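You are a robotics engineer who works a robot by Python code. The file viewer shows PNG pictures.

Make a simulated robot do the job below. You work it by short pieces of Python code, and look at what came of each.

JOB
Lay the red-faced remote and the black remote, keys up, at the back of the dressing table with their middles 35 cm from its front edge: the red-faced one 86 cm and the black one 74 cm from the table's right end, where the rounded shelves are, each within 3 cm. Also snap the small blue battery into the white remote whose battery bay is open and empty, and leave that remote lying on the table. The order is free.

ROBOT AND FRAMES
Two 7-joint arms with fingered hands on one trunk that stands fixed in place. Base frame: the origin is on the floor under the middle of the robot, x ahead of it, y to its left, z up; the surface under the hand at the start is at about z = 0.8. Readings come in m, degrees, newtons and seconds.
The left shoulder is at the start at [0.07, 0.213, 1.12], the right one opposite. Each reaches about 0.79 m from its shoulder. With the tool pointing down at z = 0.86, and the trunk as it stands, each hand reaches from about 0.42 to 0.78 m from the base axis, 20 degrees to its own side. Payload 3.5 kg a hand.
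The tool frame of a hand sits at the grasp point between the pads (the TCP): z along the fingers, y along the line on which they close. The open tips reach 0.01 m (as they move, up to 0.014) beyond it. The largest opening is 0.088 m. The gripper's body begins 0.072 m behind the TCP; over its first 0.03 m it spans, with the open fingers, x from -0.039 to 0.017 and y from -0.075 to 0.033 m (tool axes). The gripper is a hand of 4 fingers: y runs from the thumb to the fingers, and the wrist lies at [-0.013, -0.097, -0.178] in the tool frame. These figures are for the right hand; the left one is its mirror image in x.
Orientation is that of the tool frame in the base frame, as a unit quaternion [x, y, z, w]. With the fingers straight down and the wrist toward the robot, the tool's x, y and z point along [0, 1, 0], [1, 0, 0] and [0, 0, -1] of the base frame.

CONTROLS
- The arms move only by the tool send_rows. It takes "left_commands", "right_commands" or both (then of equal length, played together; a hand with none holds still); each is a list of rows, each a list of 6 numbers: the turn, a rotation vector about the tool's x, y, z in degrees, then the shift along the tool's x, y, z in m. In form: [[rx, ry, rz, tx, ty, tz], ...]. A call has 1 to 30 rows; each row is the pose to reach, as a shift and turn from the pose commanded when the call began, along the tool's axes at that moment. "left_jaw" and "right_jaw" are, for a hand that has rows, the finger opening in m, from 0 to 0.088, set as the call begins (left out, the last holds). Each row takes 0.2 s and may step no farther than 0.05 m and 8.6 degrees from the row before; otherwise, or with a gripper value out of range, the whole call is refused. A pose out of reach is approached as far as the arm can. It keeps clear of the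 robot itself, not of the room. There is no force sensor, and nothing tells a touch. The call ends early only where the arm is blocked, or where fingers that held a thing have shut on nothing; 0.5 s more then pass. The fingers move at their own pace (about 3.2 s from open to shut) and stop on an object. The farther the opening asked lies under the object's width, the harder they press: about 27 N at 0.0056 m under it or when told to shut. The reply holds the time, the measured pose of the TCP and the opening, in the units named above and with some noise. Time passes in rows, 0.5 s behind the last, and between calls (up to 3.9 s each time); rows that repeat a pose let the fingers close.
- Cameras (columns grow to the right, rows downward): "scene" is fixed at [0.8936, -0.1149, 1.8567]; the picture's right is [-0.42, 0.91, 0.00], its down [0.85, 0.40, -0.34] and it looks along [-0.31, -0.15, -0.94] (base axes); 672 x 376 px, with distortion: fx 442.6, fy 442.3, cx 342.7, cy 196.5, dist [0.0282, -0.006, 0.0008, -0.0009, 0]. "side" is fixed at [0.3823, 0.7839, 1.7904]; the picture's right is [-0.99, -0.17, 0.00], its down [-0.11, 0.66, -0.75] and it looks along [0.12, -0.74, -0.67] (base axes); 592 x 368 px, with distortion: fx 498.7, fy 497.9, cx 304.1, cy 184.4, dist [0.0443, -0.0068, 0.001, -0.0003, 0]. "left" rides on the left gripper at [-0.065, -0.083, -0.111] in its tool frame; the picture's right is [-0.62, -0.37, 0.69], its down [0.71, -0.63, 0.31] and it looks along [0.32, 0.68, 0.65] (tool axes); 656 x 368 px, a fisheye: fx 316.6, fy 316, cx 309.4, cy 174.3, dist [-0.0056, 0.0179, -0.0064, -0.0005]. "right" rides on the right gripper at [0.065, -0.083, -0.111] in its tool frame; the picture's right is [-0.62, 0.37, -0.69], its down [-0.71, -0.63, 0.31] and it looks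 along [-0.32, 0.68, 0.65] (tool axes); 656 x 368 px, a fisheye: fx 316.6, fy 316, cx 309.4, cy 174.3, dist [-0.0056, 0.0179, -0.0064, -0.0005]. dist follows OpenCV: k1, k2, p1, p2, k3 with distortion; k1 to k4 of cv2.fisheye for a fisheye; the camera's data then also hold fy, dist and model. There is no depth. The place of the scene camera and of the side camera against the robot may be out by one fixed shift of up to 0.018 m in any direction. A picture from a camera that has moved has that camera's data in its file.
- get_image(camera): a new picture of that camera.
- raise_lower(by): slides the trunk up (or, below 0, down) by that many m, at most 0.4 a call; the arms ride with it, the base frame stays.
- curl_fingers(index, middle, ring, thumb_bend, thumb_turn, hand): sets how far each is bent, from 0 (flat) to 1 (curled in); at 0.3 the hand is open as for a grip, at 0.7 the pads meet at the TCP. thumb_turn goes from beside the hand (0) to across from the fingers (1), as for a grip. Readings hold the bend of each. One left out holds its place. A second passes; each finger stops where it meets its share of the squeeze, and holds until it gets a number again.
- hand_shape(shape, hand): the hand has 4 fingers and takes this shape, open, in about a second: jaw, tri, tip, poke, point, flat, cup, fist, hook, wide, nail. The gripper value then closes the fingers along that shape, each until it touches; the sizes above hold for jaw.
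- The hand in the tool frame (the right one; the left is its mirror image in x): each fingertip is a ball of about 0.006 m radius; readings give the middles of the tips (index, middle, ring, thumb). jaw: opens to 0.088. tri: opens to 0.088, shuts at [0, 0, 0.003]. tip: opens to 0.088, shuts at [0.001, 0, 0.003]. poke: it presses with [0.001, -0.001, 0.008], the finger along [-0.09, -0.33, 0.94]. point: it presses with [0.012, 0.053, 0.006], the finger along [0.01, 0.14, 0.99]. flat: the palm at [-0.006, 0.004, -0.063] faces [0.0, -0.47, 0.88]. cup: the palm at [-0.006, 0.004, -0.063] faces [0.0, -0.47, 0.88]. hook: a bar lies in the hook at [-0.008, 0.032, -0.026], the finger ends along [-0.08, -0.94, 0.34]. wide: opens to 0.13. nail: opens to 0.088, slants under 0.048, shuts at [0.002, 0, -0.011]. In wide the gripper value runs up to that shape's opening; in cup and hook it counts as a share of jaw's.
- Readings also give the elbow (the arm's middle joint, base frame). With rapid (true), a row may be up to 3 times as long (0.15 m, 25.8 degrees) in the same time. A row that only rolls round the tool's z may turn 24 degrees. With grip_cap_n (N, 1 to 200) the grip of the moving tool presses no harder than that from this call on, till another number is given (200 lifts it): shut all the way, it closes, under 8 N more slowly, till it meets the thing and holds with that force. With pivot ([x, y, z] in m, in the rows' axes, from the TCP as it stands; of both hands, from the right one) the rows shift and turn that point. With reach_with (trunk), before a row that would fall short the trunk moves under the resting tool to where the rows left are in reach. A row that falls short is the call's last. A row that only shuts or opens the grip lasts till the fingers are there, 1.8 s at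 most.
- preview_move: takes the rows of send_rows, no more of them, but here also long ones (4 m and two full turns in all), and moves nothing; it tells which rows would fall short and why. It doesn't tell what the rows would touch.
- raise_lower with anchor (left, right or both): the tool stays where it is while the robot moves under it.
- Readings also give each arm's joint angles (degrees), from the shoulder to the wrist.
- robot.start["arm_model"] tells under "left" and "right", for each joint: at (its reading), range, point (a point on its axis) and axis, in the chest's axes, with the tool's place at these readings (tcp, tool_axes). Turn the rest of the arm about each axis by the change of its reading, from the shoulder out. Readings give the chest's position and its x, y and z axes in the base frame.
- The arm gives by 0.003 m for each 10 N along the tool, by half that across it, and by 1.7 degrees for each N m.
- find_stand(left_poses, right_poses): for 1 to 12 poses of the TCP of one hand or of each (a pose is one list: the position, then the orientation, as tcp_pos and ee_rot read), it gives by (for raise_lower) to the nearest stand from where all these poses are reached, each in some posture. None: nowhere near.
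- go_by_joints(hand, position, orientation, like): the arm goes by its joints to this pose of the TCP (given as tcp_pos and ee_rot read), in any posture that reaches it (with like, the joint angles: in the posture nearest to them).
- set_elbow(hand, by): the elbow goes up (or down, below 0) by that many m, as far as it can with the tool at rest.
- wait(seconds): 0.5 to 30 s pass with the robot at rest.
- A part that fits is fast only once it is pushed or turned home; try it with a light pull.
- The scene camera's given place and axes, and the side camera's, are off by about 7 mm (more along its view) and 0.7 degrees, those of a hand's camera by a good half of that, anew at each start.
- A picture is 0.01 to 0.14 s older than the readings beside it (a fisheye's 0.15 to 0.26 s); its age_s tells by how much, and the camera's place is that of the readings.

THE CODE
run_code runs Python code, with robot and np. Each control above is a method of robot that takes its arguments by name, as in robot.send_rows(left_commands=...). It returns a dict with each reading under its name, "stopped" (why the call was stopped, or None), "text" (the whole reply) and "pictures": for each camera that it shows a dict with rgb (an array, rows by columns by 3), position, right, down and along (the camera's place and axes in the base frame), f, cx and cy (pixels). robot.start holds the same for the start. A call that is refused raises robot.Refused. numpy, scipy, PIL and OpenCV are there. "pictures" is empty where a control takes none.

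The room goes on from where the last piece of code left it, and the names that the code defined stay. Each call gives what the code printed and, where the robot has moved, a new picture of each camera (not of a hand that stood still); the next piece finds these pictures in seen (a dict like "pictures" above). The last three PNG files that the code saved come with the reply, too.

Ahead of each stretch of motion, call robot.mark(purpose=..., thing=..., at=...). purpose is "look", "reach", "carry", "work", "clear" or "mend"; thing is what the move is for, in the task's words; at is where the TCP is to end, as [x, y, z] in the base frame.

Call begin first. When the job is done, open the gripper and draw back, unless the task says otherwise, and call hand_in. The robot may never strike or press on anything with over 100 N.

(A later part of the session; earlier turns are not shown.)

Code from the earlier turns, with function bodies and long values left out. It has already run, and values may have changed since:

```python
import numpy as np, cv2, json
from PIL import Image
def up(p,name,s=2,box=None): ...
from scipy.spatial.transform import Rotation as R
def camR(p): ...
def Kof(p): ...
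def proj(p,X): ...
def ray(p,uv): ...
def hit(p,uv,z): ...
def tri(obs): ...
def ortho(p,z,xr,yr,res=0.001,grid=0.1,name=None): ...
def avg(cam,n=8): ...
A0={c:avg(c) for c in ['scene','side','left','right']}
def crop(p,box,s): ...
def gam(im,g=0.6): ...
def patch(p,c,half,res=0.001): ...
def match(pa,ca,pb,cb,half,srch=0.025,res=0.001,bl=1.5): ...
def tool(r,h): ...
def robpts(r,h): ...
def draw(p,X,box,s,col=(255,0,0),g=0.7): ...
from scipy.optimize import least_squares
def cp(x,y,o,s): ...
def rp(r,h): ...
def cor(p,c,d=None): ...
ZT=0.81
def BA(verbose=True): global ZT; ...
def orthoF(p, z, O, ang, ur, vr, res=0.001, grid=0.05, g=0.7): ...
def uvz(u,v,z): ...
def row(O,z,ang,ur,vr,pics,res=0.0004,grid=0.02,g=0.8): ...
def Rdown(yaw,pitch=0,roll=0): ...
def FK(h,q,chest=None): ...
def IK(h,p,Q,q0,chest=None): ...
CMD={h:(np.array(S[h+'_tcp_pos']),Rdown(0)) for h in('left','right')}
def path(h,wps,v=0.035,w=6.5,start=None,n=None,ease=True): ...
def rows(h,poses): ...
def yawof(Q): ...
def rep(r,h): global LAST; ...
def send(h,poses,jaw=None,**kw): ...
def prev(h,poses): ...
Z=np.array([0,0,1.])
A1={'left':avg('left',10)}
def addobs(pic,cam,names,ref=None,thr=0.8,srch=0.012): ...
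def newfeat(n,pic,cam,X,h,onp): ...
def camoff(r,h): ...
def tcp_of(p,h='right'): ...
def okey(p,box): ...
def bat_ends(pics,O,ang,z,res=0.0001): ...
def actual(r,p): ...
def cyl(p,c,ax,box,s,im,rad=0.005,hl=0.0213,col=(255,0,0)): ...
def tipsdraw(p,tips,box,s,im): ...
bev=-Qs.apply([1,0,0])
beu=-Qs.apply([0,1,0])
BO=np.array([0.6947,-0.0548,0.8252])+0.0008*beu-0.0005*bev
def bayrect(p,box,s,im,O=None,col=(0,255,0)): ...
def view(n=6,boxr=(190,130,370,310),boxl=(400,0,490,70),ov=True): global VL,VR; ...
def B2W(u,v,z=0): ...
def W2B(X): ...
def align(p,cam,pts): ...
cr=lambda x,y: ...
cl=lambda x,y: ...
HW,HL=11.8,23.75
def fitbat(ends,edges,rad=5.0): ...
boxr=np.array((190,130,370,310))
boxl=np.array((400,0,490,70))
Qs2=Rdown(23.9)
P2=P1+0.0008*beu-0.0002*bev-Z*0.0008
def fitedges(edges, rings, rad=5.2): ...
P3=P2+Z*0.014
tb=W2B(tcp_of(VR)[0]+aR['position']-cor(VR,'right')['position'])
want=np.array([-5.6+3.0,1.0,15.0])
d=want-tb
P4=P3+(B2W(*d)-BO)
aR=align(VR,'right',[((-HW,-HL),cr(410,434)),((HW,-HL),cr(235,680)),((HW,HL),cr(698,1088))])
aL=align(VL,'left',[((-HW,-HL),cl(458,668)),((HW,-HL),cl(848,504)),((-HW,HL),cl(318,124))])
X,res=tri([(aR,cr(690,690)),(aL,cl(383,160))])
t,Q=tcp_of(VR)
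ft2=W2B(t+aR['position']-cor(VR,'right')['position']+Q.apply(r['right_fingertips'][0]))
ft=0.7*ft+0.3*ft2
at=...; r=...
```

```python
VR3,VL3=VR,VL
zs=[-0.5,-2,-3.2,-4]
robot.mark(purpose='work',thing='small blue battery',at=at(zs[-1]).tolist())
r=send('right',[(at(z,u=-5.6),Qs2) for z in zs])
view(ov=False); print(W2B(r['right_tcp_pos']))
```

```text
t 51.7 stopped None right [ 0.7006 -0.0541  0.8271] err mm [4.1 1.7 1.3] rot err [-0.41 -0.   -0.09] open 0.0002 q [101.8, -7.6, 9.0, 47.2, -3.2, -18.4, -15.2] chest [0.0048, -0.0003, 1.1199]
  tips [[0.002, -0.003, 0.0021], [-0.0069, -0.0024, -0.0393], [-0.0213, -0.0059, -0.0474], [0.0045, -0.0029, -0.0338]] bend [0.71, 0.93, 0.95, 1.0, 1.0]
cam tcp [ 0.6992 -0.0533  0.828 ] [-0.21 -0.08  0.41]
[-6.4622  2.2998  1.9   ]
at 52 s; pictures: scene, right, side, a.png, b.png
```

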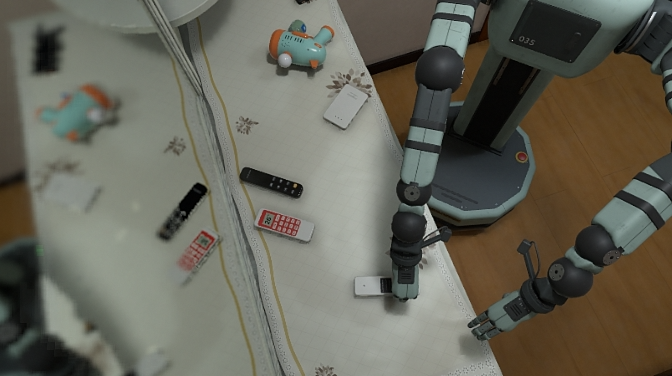

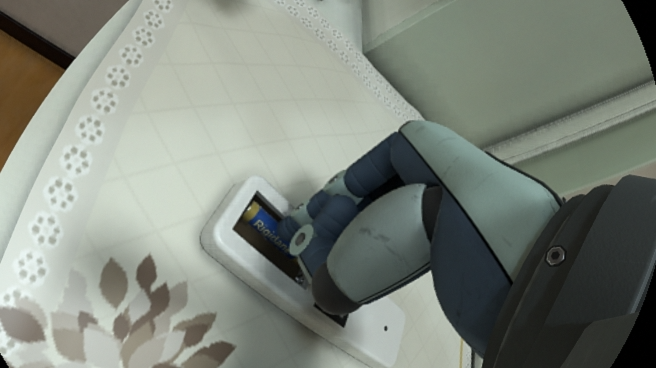

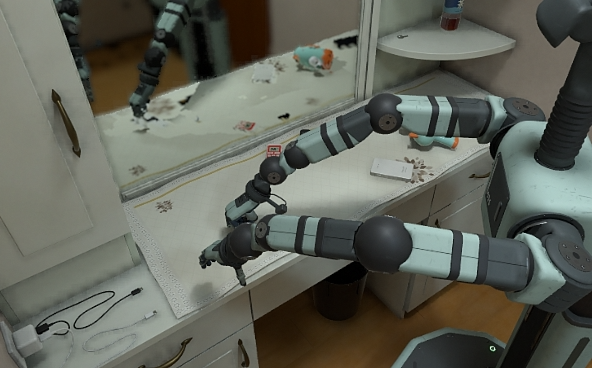

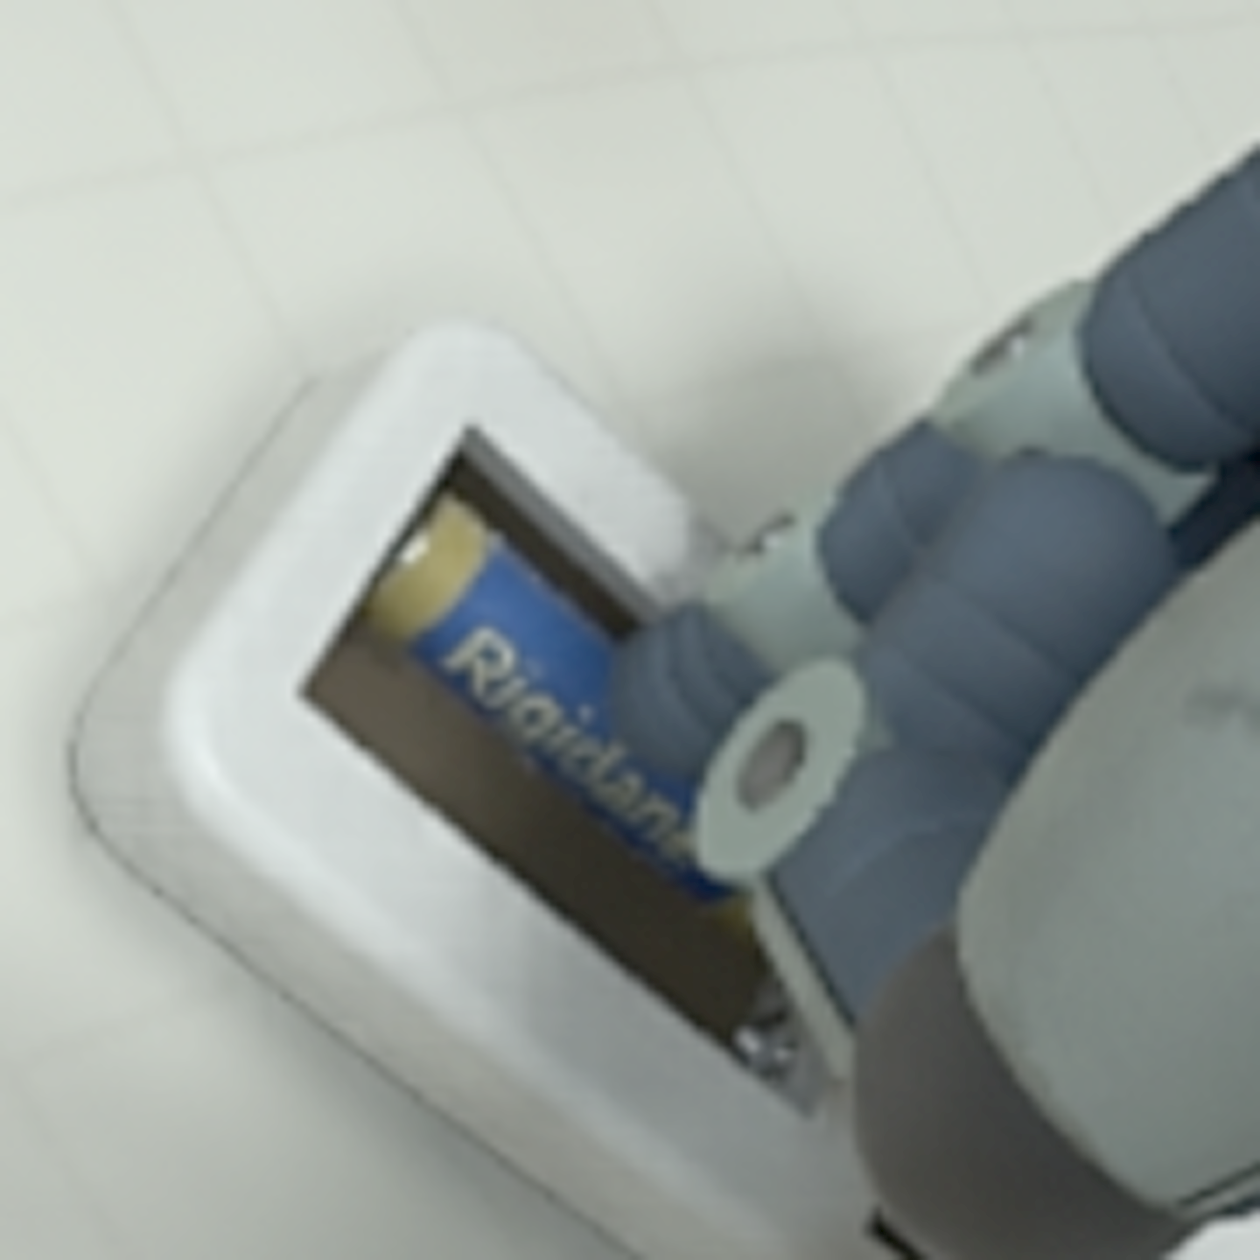

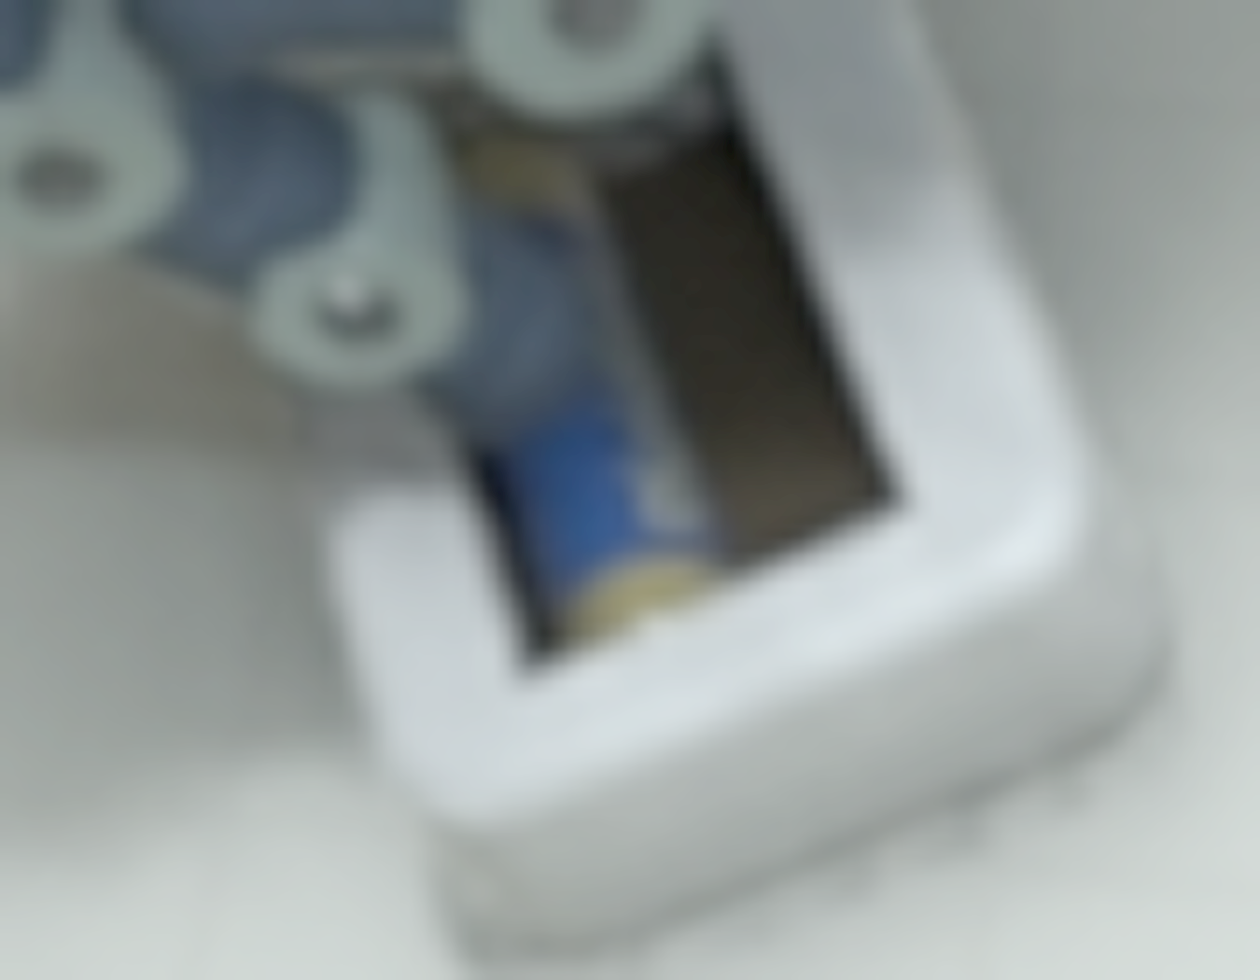

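```python
VR4,VL4=VR,VL
def align2(sets):
    # common small rotation of the remote, own shift per camera
    pcs=[cor(p,c) for p,c,_ in sets]
    def mk(x):
        Rm=R.from_rotvec(x[:3]); o=[]
        for i,pc in enumerate(pcs):
            q=dict(pc); q['position']=BO+Rm.apply(pc['position']+x[6+3*i:9+3*i]+NOM[sets[i][1]]-BO)+x[3:6]
            for k in('right','down','along'): q[k]=Rm.apply(pc[k])
            o.append(q)
        return o
    def f(x): return np.r_[np.concatenate([(proj(q,B2W(*b))[0]-uv)/0.4 for q,(_,_,pts) in zip(mk(x),sets) for b,uv in pts]),x[:3]/0.04,x[3:6]/0.004,x[6:]/0.0008]
    s=least_squares(f,np.zeros(6+3*len(sets)),x_scale=0.001); print('rot',np.degrees(s.x[:3]),'shift',s.x[3:]*1000,'res',np.round(s.fun[:-len(s.x)]*0.4,1)); return mk(s.x)
NOM={'right':np.array([0.0025,0,-0.0023]),'left':np.array([0.0005,-0.0006,-0.0005])}
aR,aL=align2([(VR,'right',[((-HW,-HL),cr(472,422)),((HW,-HL),cr(294,693)),((HW,HL),cr(812,1118))]),(VL,'left',[((-HW,-HL),cl(525,685)),((HW,-HL),cl(908,502))])])
x=fitedges([(aR,cr(497,535)),(aR,cr(610,635)),(aR,cr(405,655)),(aR,cr(705,900)),(aL,cl(548,610)),(aL,cl(510,480)),(aL,cl(722,550)),(aL,cl(600,200))],[(aR,cr(465,590),0),(aR,cr(725,897),1),(aL,cl(630,558),0),(aL,cl(520,203),1)])
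ax=bev+beu*x[2]+Z*x[3]
a=gam(crop(VR,boxr,7),0.45).copy(); b=gam(crop(VL,boxl,14),0.5).copy()
for p,bx,s,im in((aR,boxr,7,a),(aL,boxl,14,b)): bayrect(p,bx,s,im); cyl(p,B2W(x[0],-0.3,x[1]),ax,bx,s,im,rad=0.0052)
Image.fromarray(a).save('a.png'); Image.fromarray(b).save('b.png')
```

```text
rot [ 0.5534  0.4176 -2.2539] shift [ 2.7755 -0.5645 -0.1642 -0.5471  0.2305 -0.4108  0.6589 -0.2487  0.4052] res [-0.4 -0.1  0.3  0.  -0.   0.1  0.  -0.6 -0.1  0.5]
u,z [-5.13   -5.9889] yaw,tilt [1.139  3.8939] rings v [-16.5291  12.4042] [-0.15 -0.13  0.02 -0.35  0.27  0.11  0.11  0.29 -0.05  0.07  0.05 -0.07  0.1   0.34]
at 52 s; pictures: a.png, b.png
```

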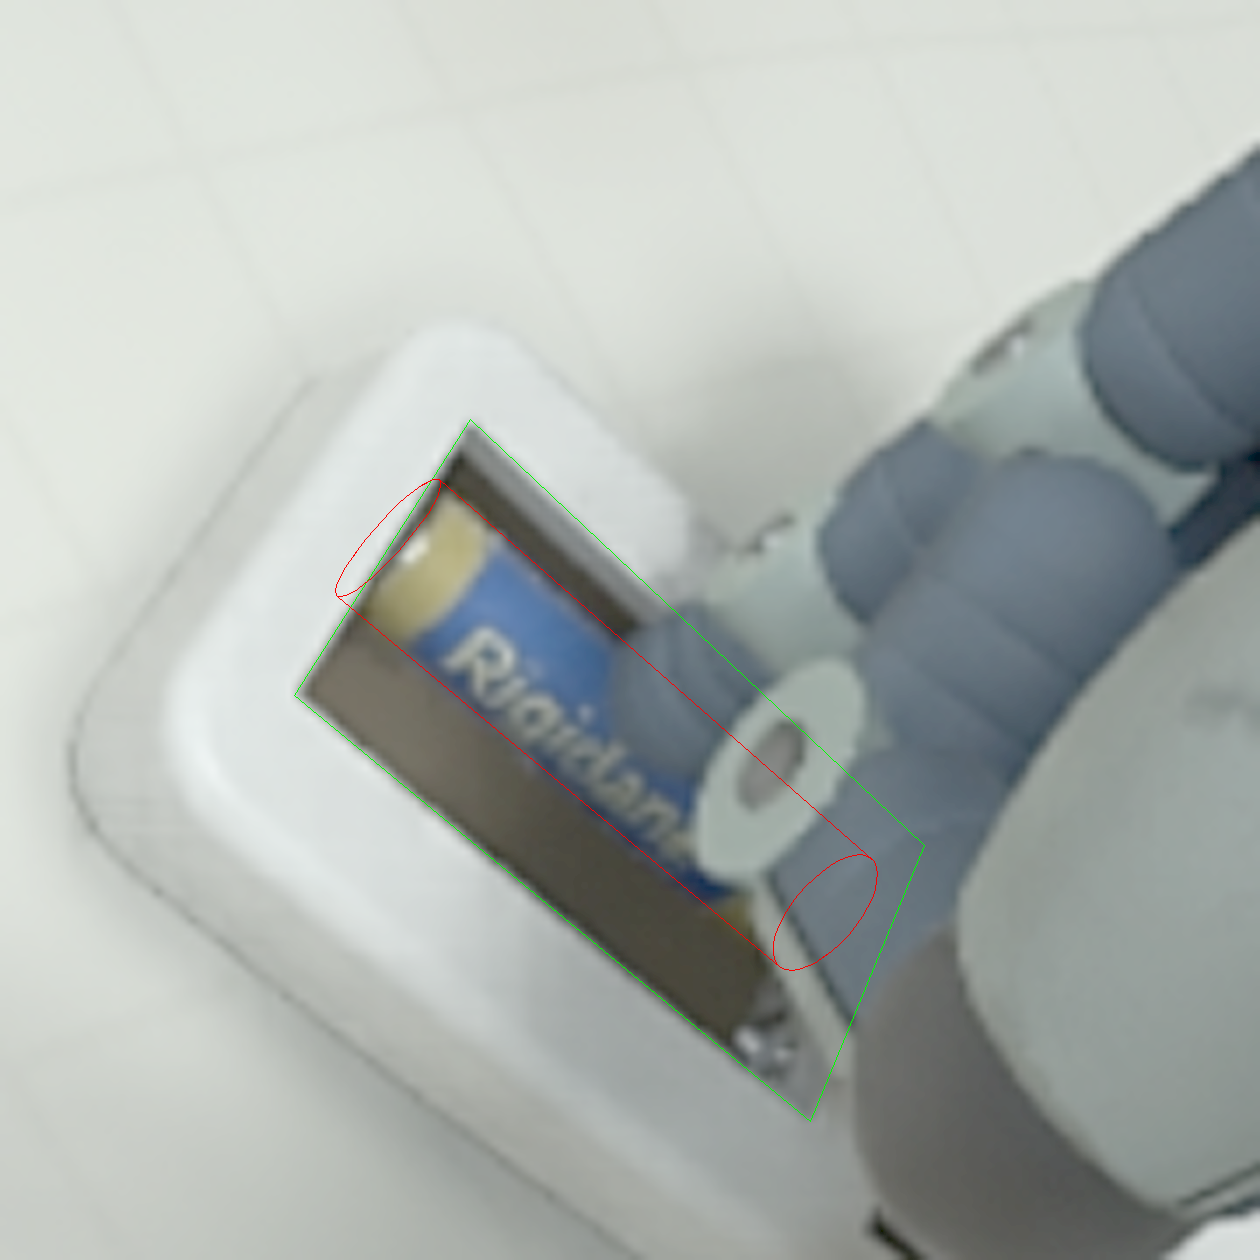

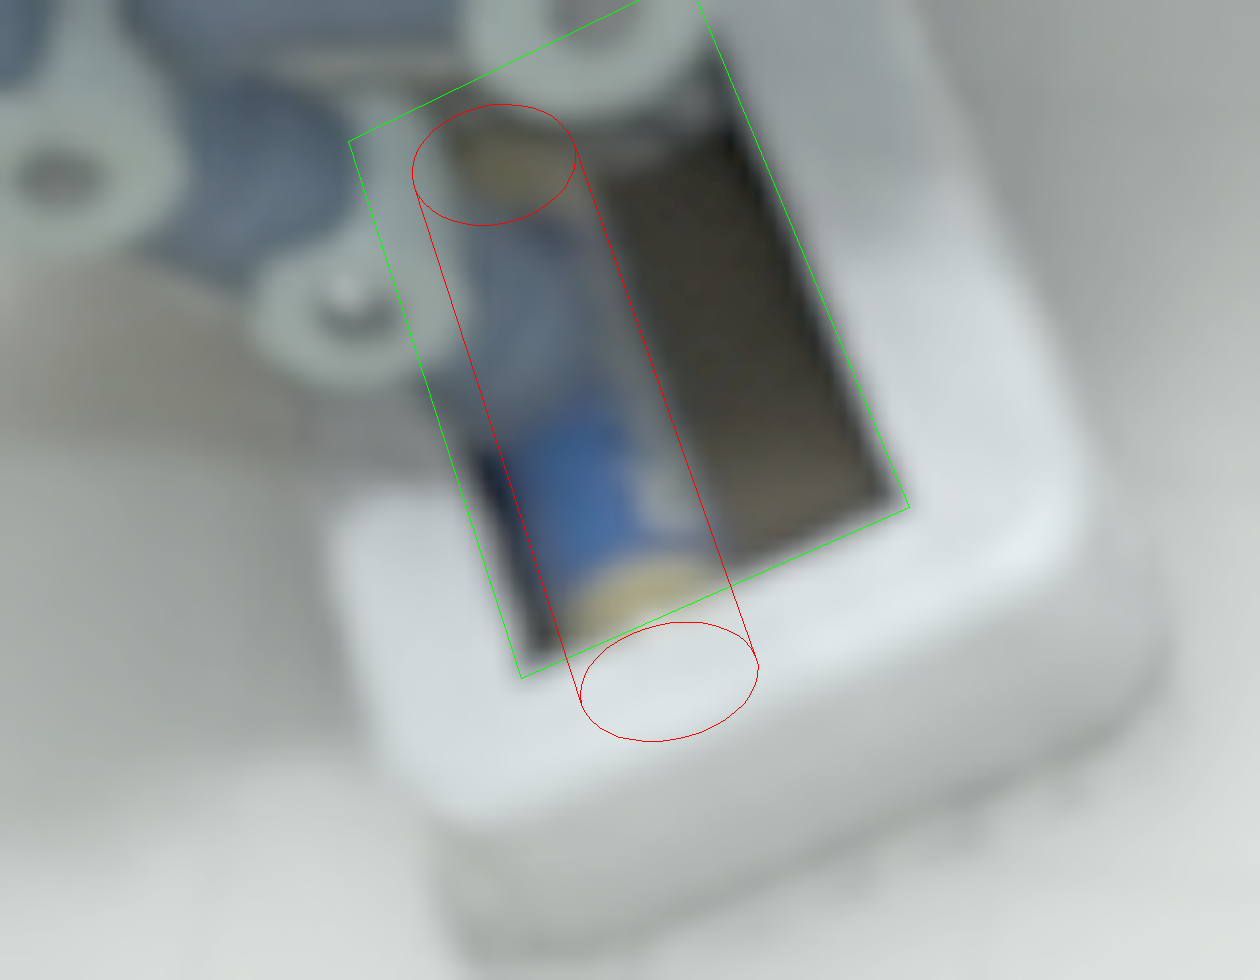

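```python
robot.mark(purpose='work',thing='small blue battery',at=at(-6.2,u=-7).tolist())
r=send('right',[(at(-5.2,u=-6.3),Qs2),(at(-6.2,u=-7),Qs2)]); print(W2B(r['right_tcp_pos']))
VR5=avg('right',4); VL5=avg('left',4)
Image.fromarray(np.hstack([gam(crop(VR5,boxr,4),0.6)[:700],gam(crop(VL5,boxl,10),0.6)])).save('c.png')
robot.mark(purpose='clear',thing='small blue battery',at=at(24,u=-5).tolist())
r=send('right',[(at(-2,u=-5.6),Qs2),(at(5,u=-5),Qs2),(at(15,u=-5),Qs2),(at(23,u=-5),Qs2),(at(24,u=-5),Qs2)])
view(n=10,ov=False)
```

```text
t 52.4 stopped None right [ 0.7004 -0.0532  0.8267] err mm [2.7 2.  3.1] rot err [-0.51  0.06 -0.02] open 0.0002 q [101.2, -7.6, 9.0, 46.3, -3.2, -18.6, -15.2] chest [0.0043, 0.0007, 1.1203]
  tips [[0.002, -0.003, 0.0021], [-0.0069, -0.0024, -0.0393], [-0.0213, -0.0059, -0.0474], [0.0045, -0.0029, -0.0338]] bend [0.71, 0.93, 0.95, 1.0, 1.0]
[-6.6519  1.3976  1.5   ]
t 53.7 stopped None right [ 0.6989 -0.055   0.8524] err mm [ 3.   1.1 -1.4] rot err [-0.16 -0.03 -0.02] open 0.0002 q [106.1, -7.4, 9.4, 50.7, -3.2, -19.2, -14.7] chest [0.0052, 0.001, 1.1197]
  tips [[0.0021, 0.0014, 0.0033], [-0.0069, -0.0024, -0.0393], [-0.0213, -0.0059, -0.0474], [0.0045, -0.0029, -0.0338]] bend [0.71, 0.93, 0.95, 1.0, 1.0]
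cam tcp [ 0.6978 -0.0541  0.8519] [-0.08 -0.07  0.45]
at 54 s; pictures: scene, right, side, c.png, a.png, b.png
```

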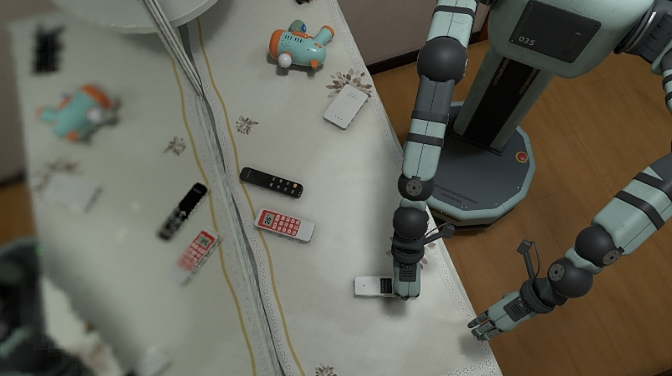

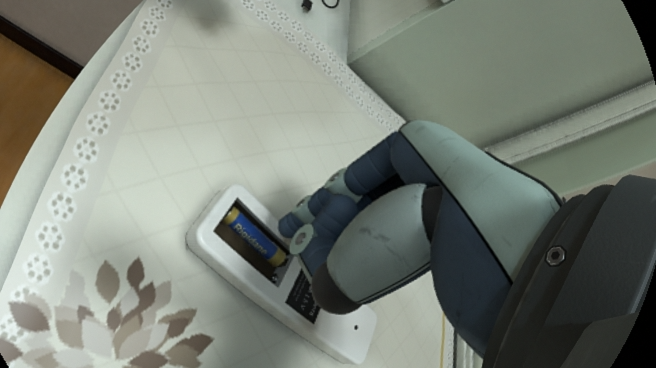

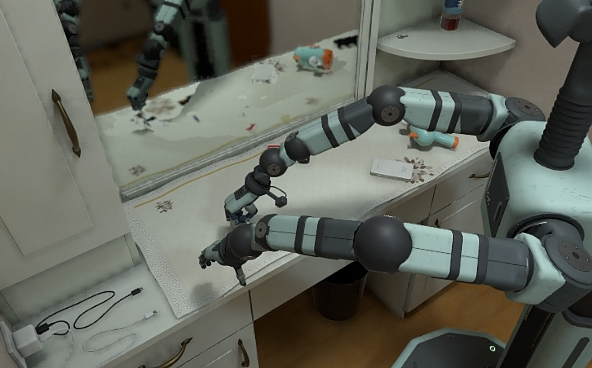

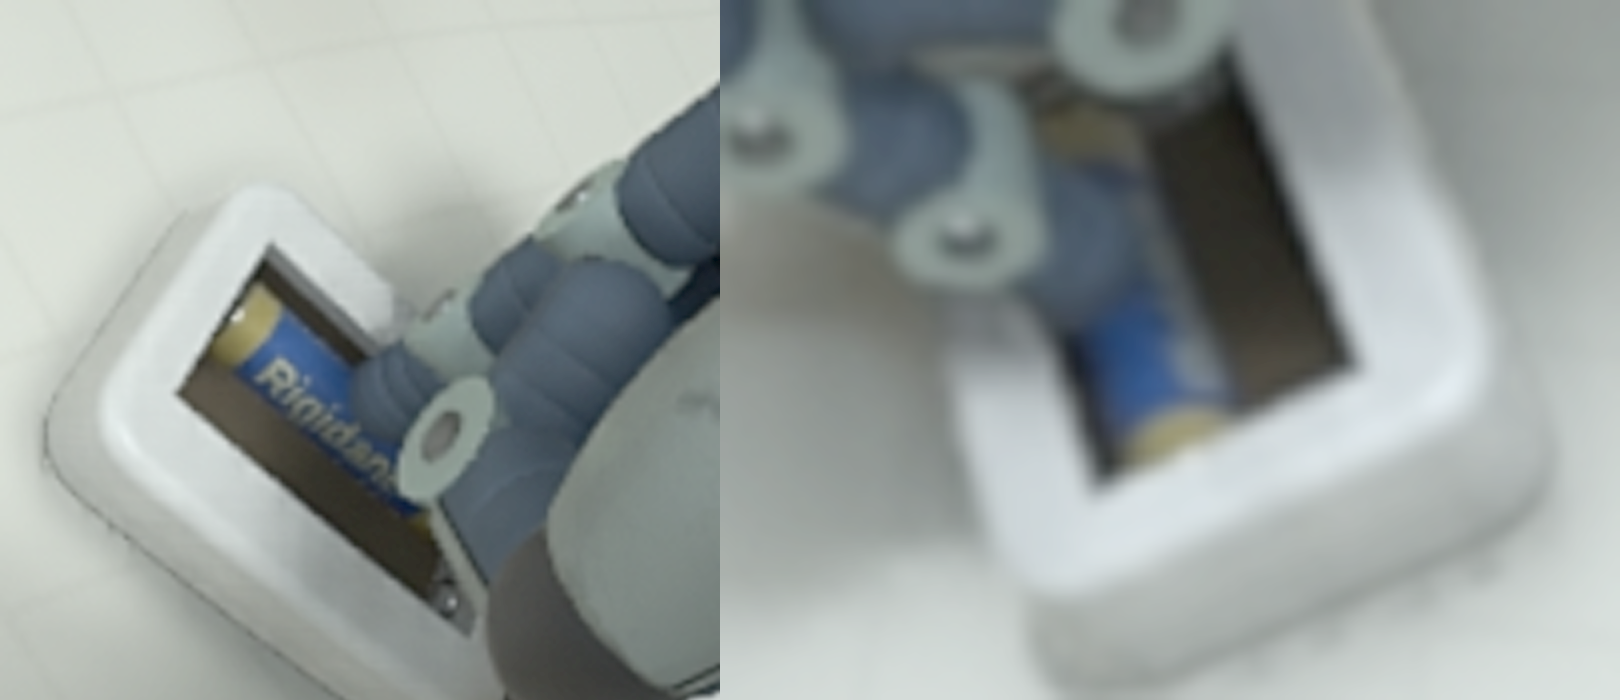

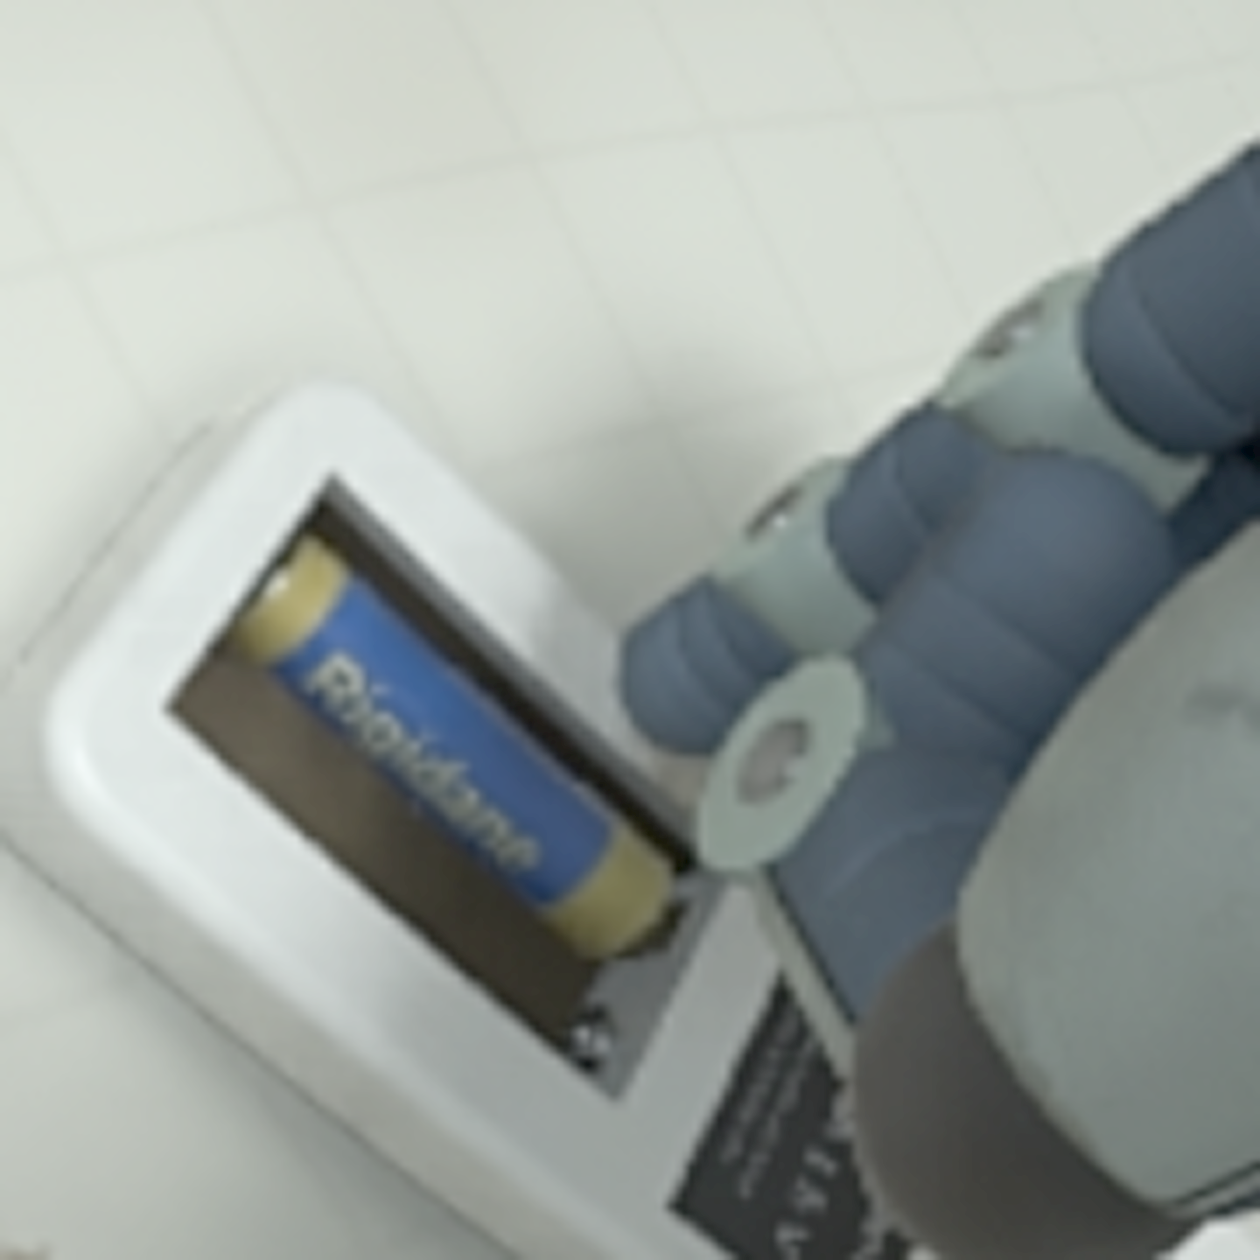

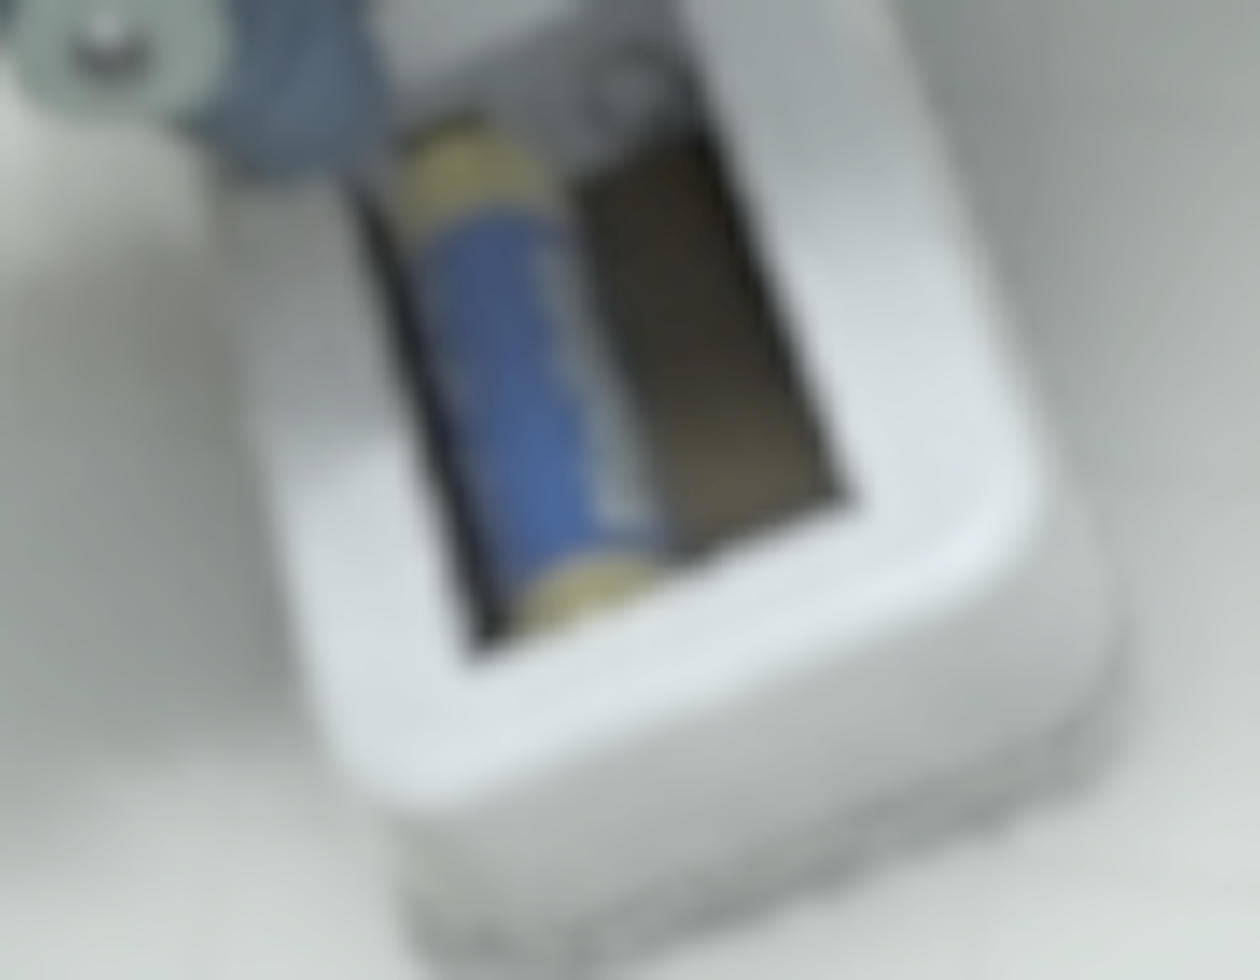

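```python
aR,aL=align2([(VR,'right',[((-HW,-HL),cr(333,470)),((HW,-HL),cr(162,711)),((HW,HL),cr(617,1105))]),(VL,'left',[((-HW,-HL),cl(472,672)),((HW,-HL),cl(862,506))])])
x=fitedges([(aR,cr(355,577)),(aR,cr(618,815)),(aR,cr(262,672)),(aR,cr(535,908)),(aL,cl(500,610)),(aL,cl(405,265)),(aL,cl(675,545)),(aL,cl(565,200))],[(aR,cr(320,628),0),(aR,cr(592,875),1),(aL,cl(580,558),0),(aL,cl(478,207),1)])
sc=avg('scene',3)
Image.fromarray(orthoF(cor(sc,'scene'),0.8215,uvz(0.64,0.40,0),-45,(-1.0,-0.6),(0.2,0.5),0.0003,0.02)).save('a.png')
Image.fromarray(np.vstack([orthoF(cor(A1['side'],'side'),ZT,uvz(0.64,0.40,0),-45,(-1.2,0.15),(-0.05,0.5)),orthoF(cor(sc,'scene'),ZT,uvz(0.64,0.40,0),-45,(-1.2,0.15),(-0.05,0.5))])).save('b.png')
```

```text
rot [-1.3331  0.4527 -1.0148] shift [ 1.0864 -0.9186 -1.4957 -0.3049  0.5136 -0.6463  0.3495 -0.5481  0.586 ] res [-0.2  0.3  0.1 -0.2  0.  -0.1 -0.  -0.3 -0.1  0.1]
u,z [-5.6013 -7.1308] yaw,tilt [0.2558 2.7548] rings v [-16.1164  13.5296] [-0.28 -0.15  0.14 -0.08  0.41  0.18  0.01  0.13 -0.1  -0.09  0.1   0.09  0.02  0.24]
at 54 s; pictures: a.png, b.png
```

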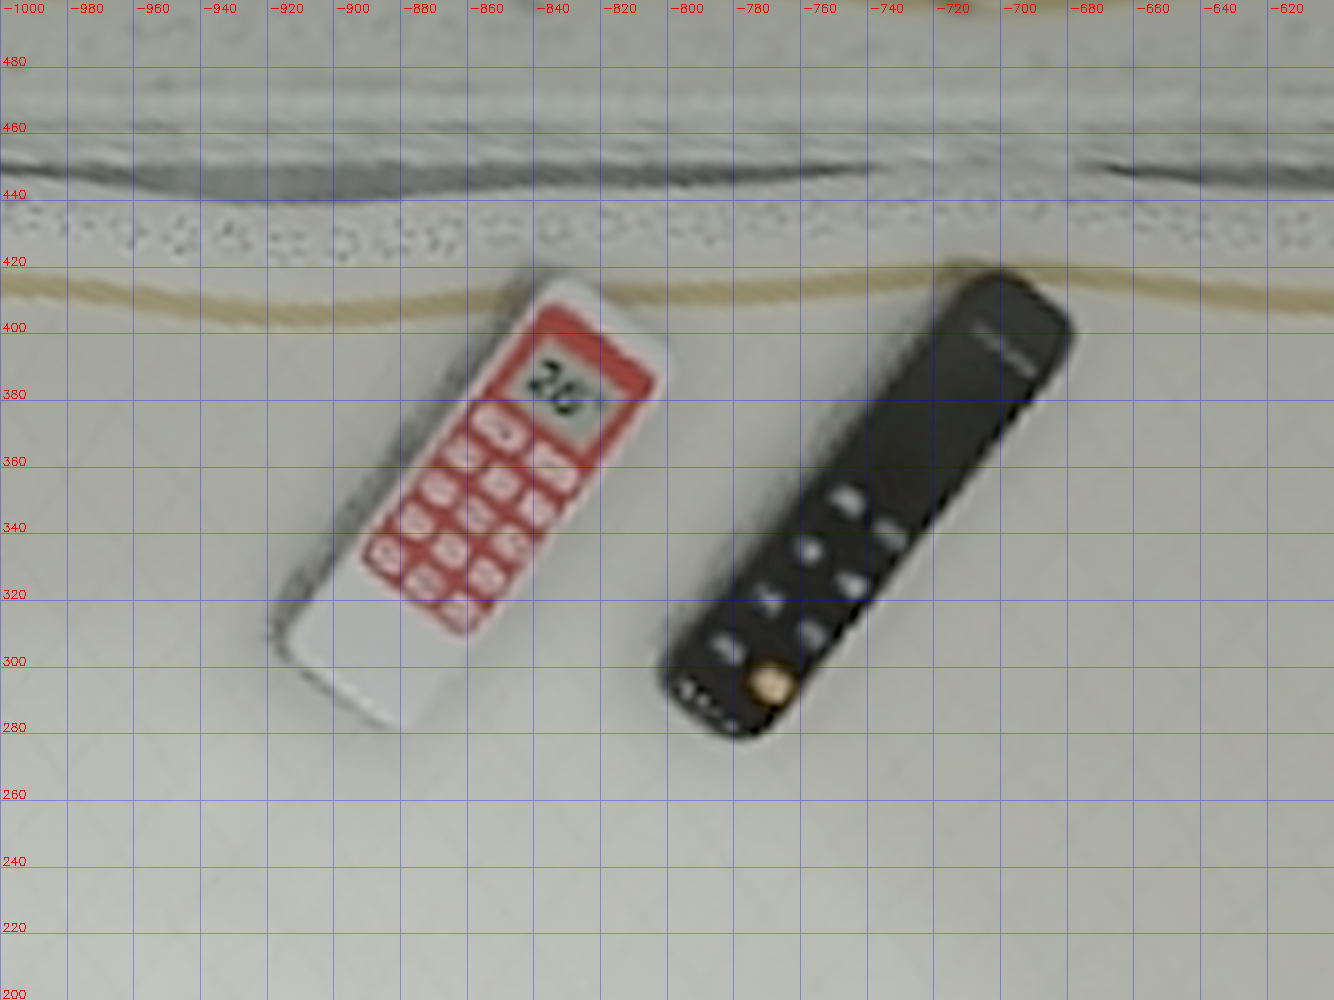

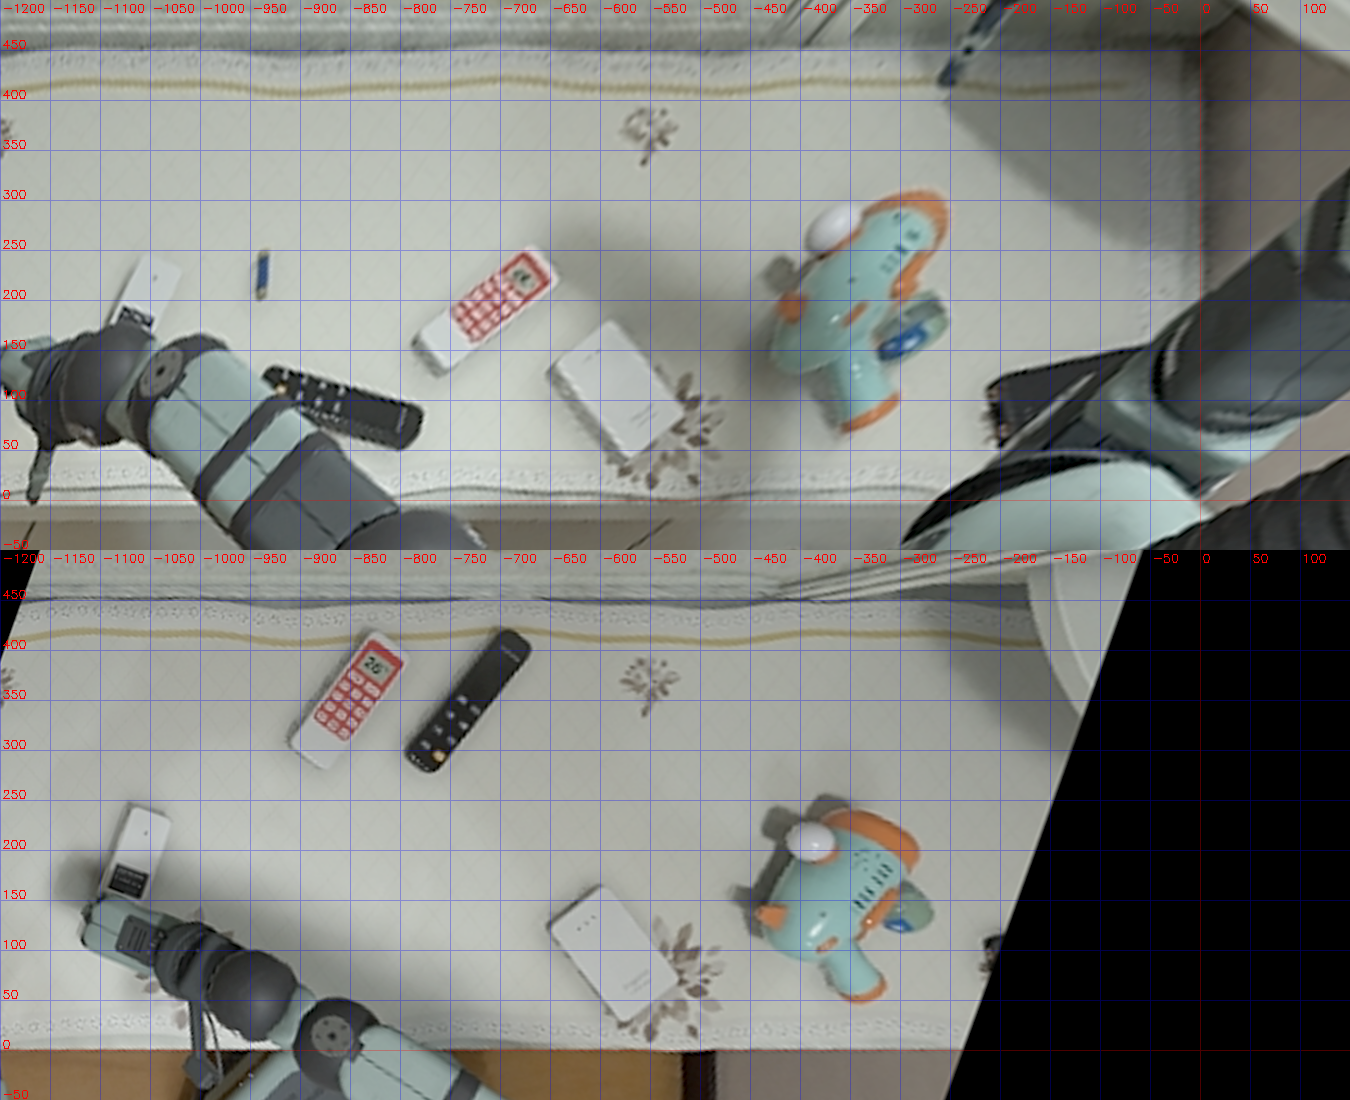

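```python
PE=np.array([0.59,-0.15,0.97]); P=CMD['right'][0]
pp=path('right',[(P+[-0.015,-0.012,0.04],Rdown(22)),(PE,Rdown(12))])
pv=prev('right',pp)
if 'every row is in reach' in pv['text']:
    robot.mark(purpose='clear',thing='white remote',at=PE.tolist())
    r=send('right',pp)
    r=robot.hand_shape(shape='jaw',hand='right'); rep(r,'right')
sc=avg('scene',3); lf=avg('left',10)
Image.fromarray(np.hstack([gam(crop(sc,(345,255,430,320),11),0.7)[:700],gam(crop(lf,boxl,10),0.6)])).save('a.png')
up(np.clip(np.abs(sc['rgb'].astype(int)-A0['scene']['rgb'].astype(int))*3,0,255).astype(np.uint8),'b.png',2)
```

```text
every row is in reach
right fingertips at the last pose, as now bent (base frame): [[0.592, -0.146, 0.965], [0.589, -0.156, 1.007], [0.589, -0.17, 1.015], [0.587, -0.144, 1.002]]
t 55.7 stopped None right [ 0.5908 -0.1494  0.9706] err mm [0.8 0.6 0.6] rot err [-0.16 -0.02  0.23] open 0.0002 q [143.1, 3.2, 8.8, 99.4, 2.3, -7.1, -10.4] chest [0.0047, 0.0005, 1.1197]
  tips [[0.0021, 0.0014, 0.0033], [-0.0069, -0.0024, -0.0393], [-0.0213, -0.0059, -0.0474], [0.0045, -0.0029, -0.0338]] bend [0.71, 0.93, 0.95, 1.0, 1.0]
t 56.6 stopped None right [ 0.5905 -0.1494  0.9709] err mm [0.5 0.6 0.9] rot err [-0.23 -0.11  0.23] open 0.0784 q [143.1, 3.4, 8.7, 99.5, 2.2, -7.1, -10.5] chest [0.0055, 0.0, 1.119]
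  tips [[0.0053, 0.0472, 0.0027], [-0.0096, 0.0445, 0.004], [-0.0231, 0.0421, 0.0019], [0.0004, -0.0467, 0.0021]] bend [0.32, 0.35, 0.37, 0.35, 0.98]
at 57 s; pictures: scene, right, side, a.png, b.png
```

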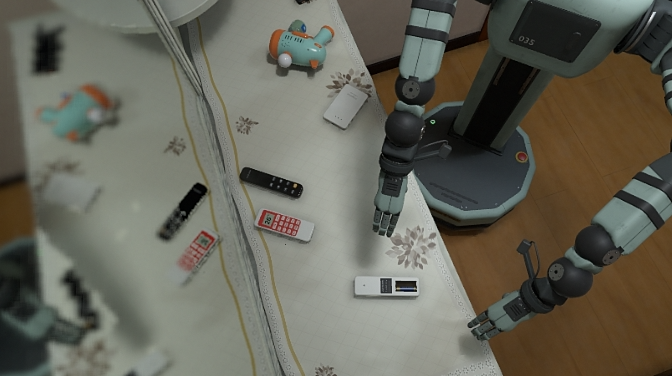

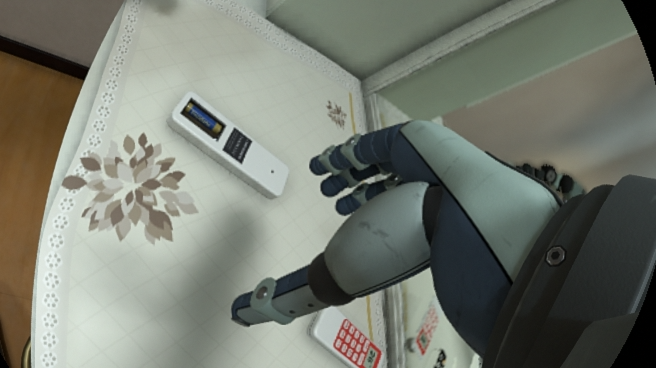

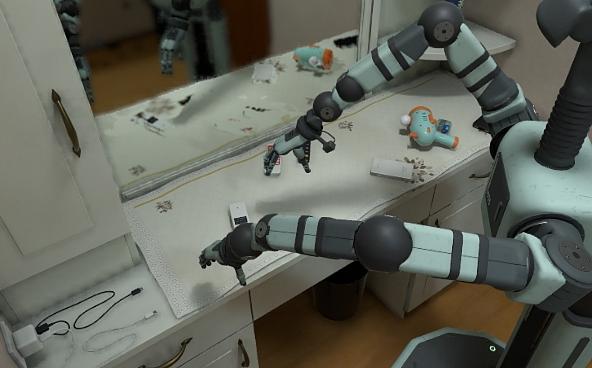

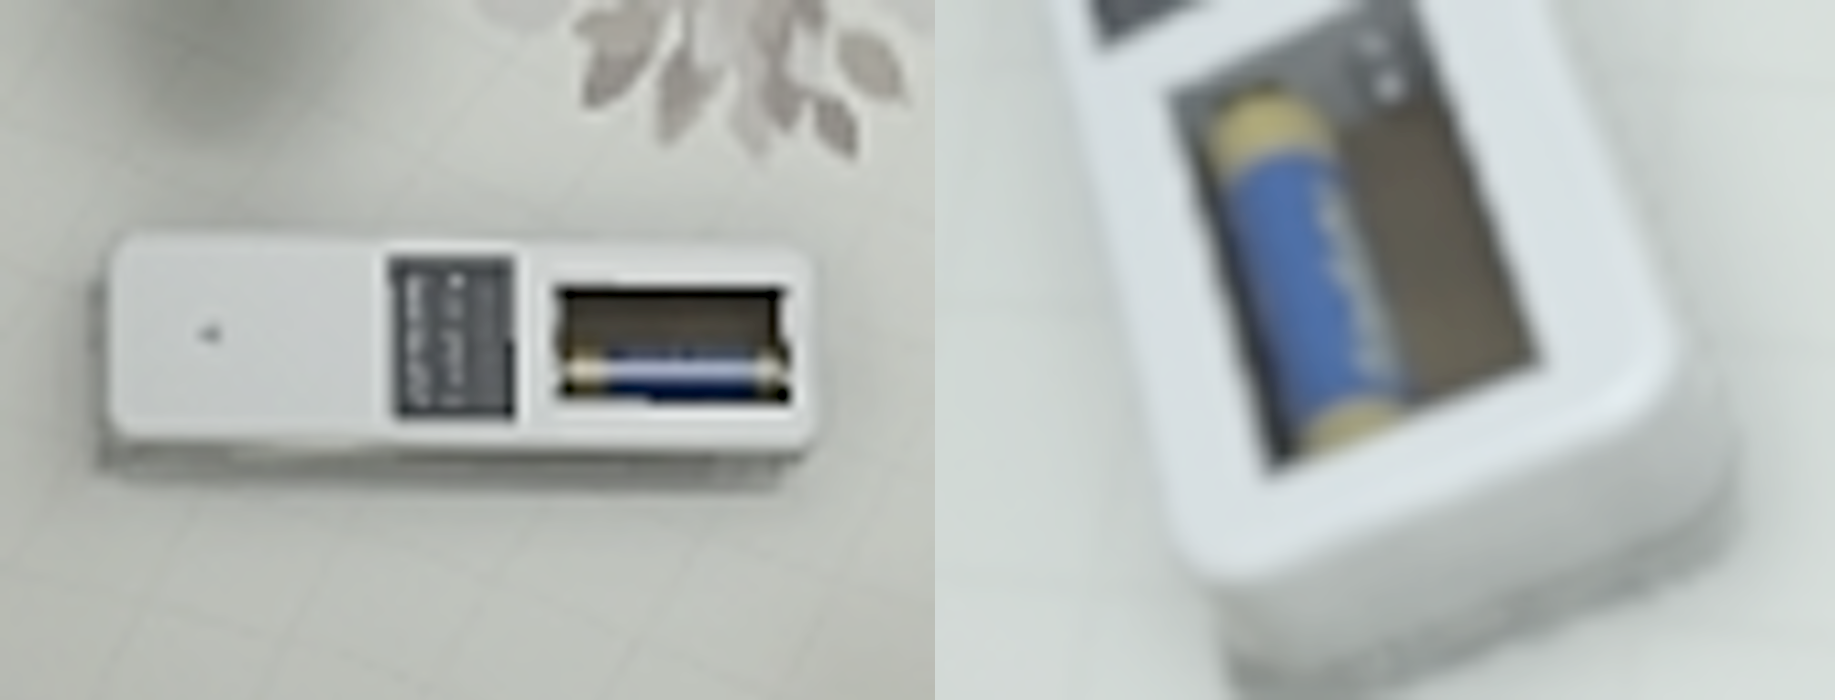

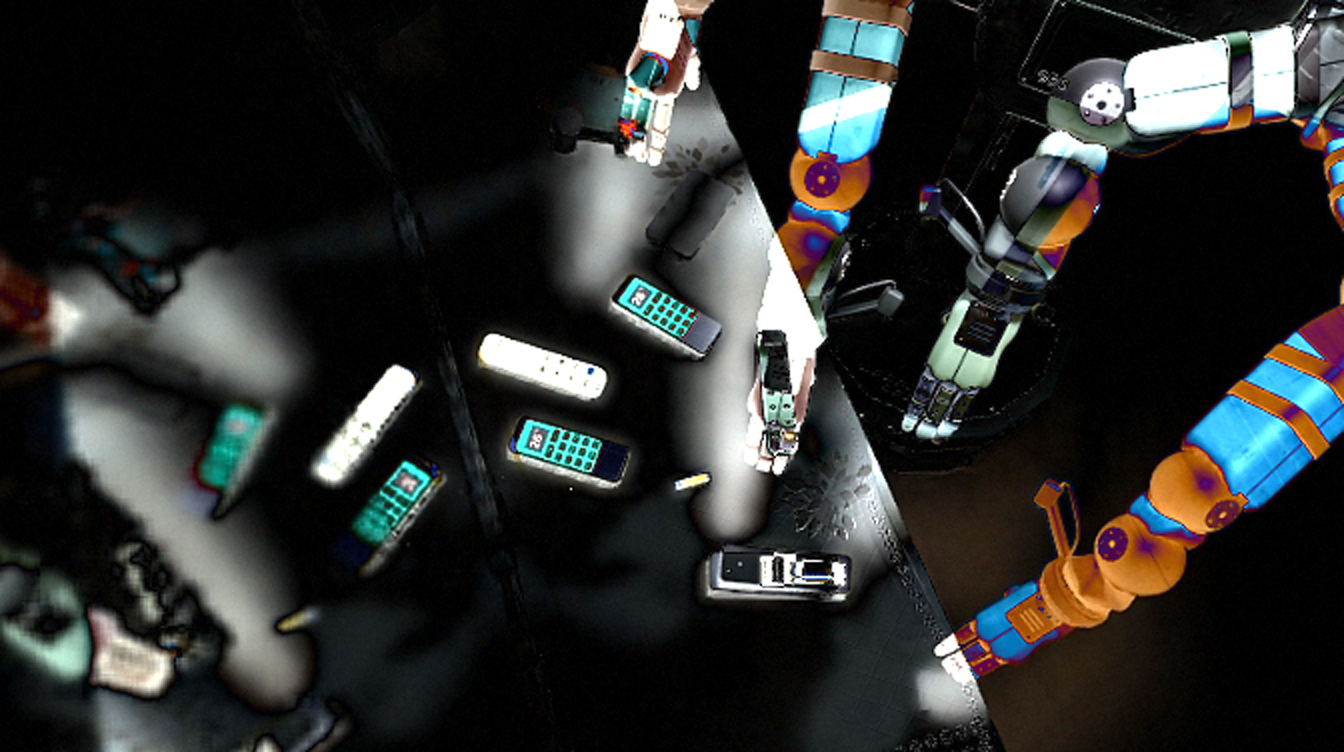

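Request:
hand_in()

```text
Handed in.
```

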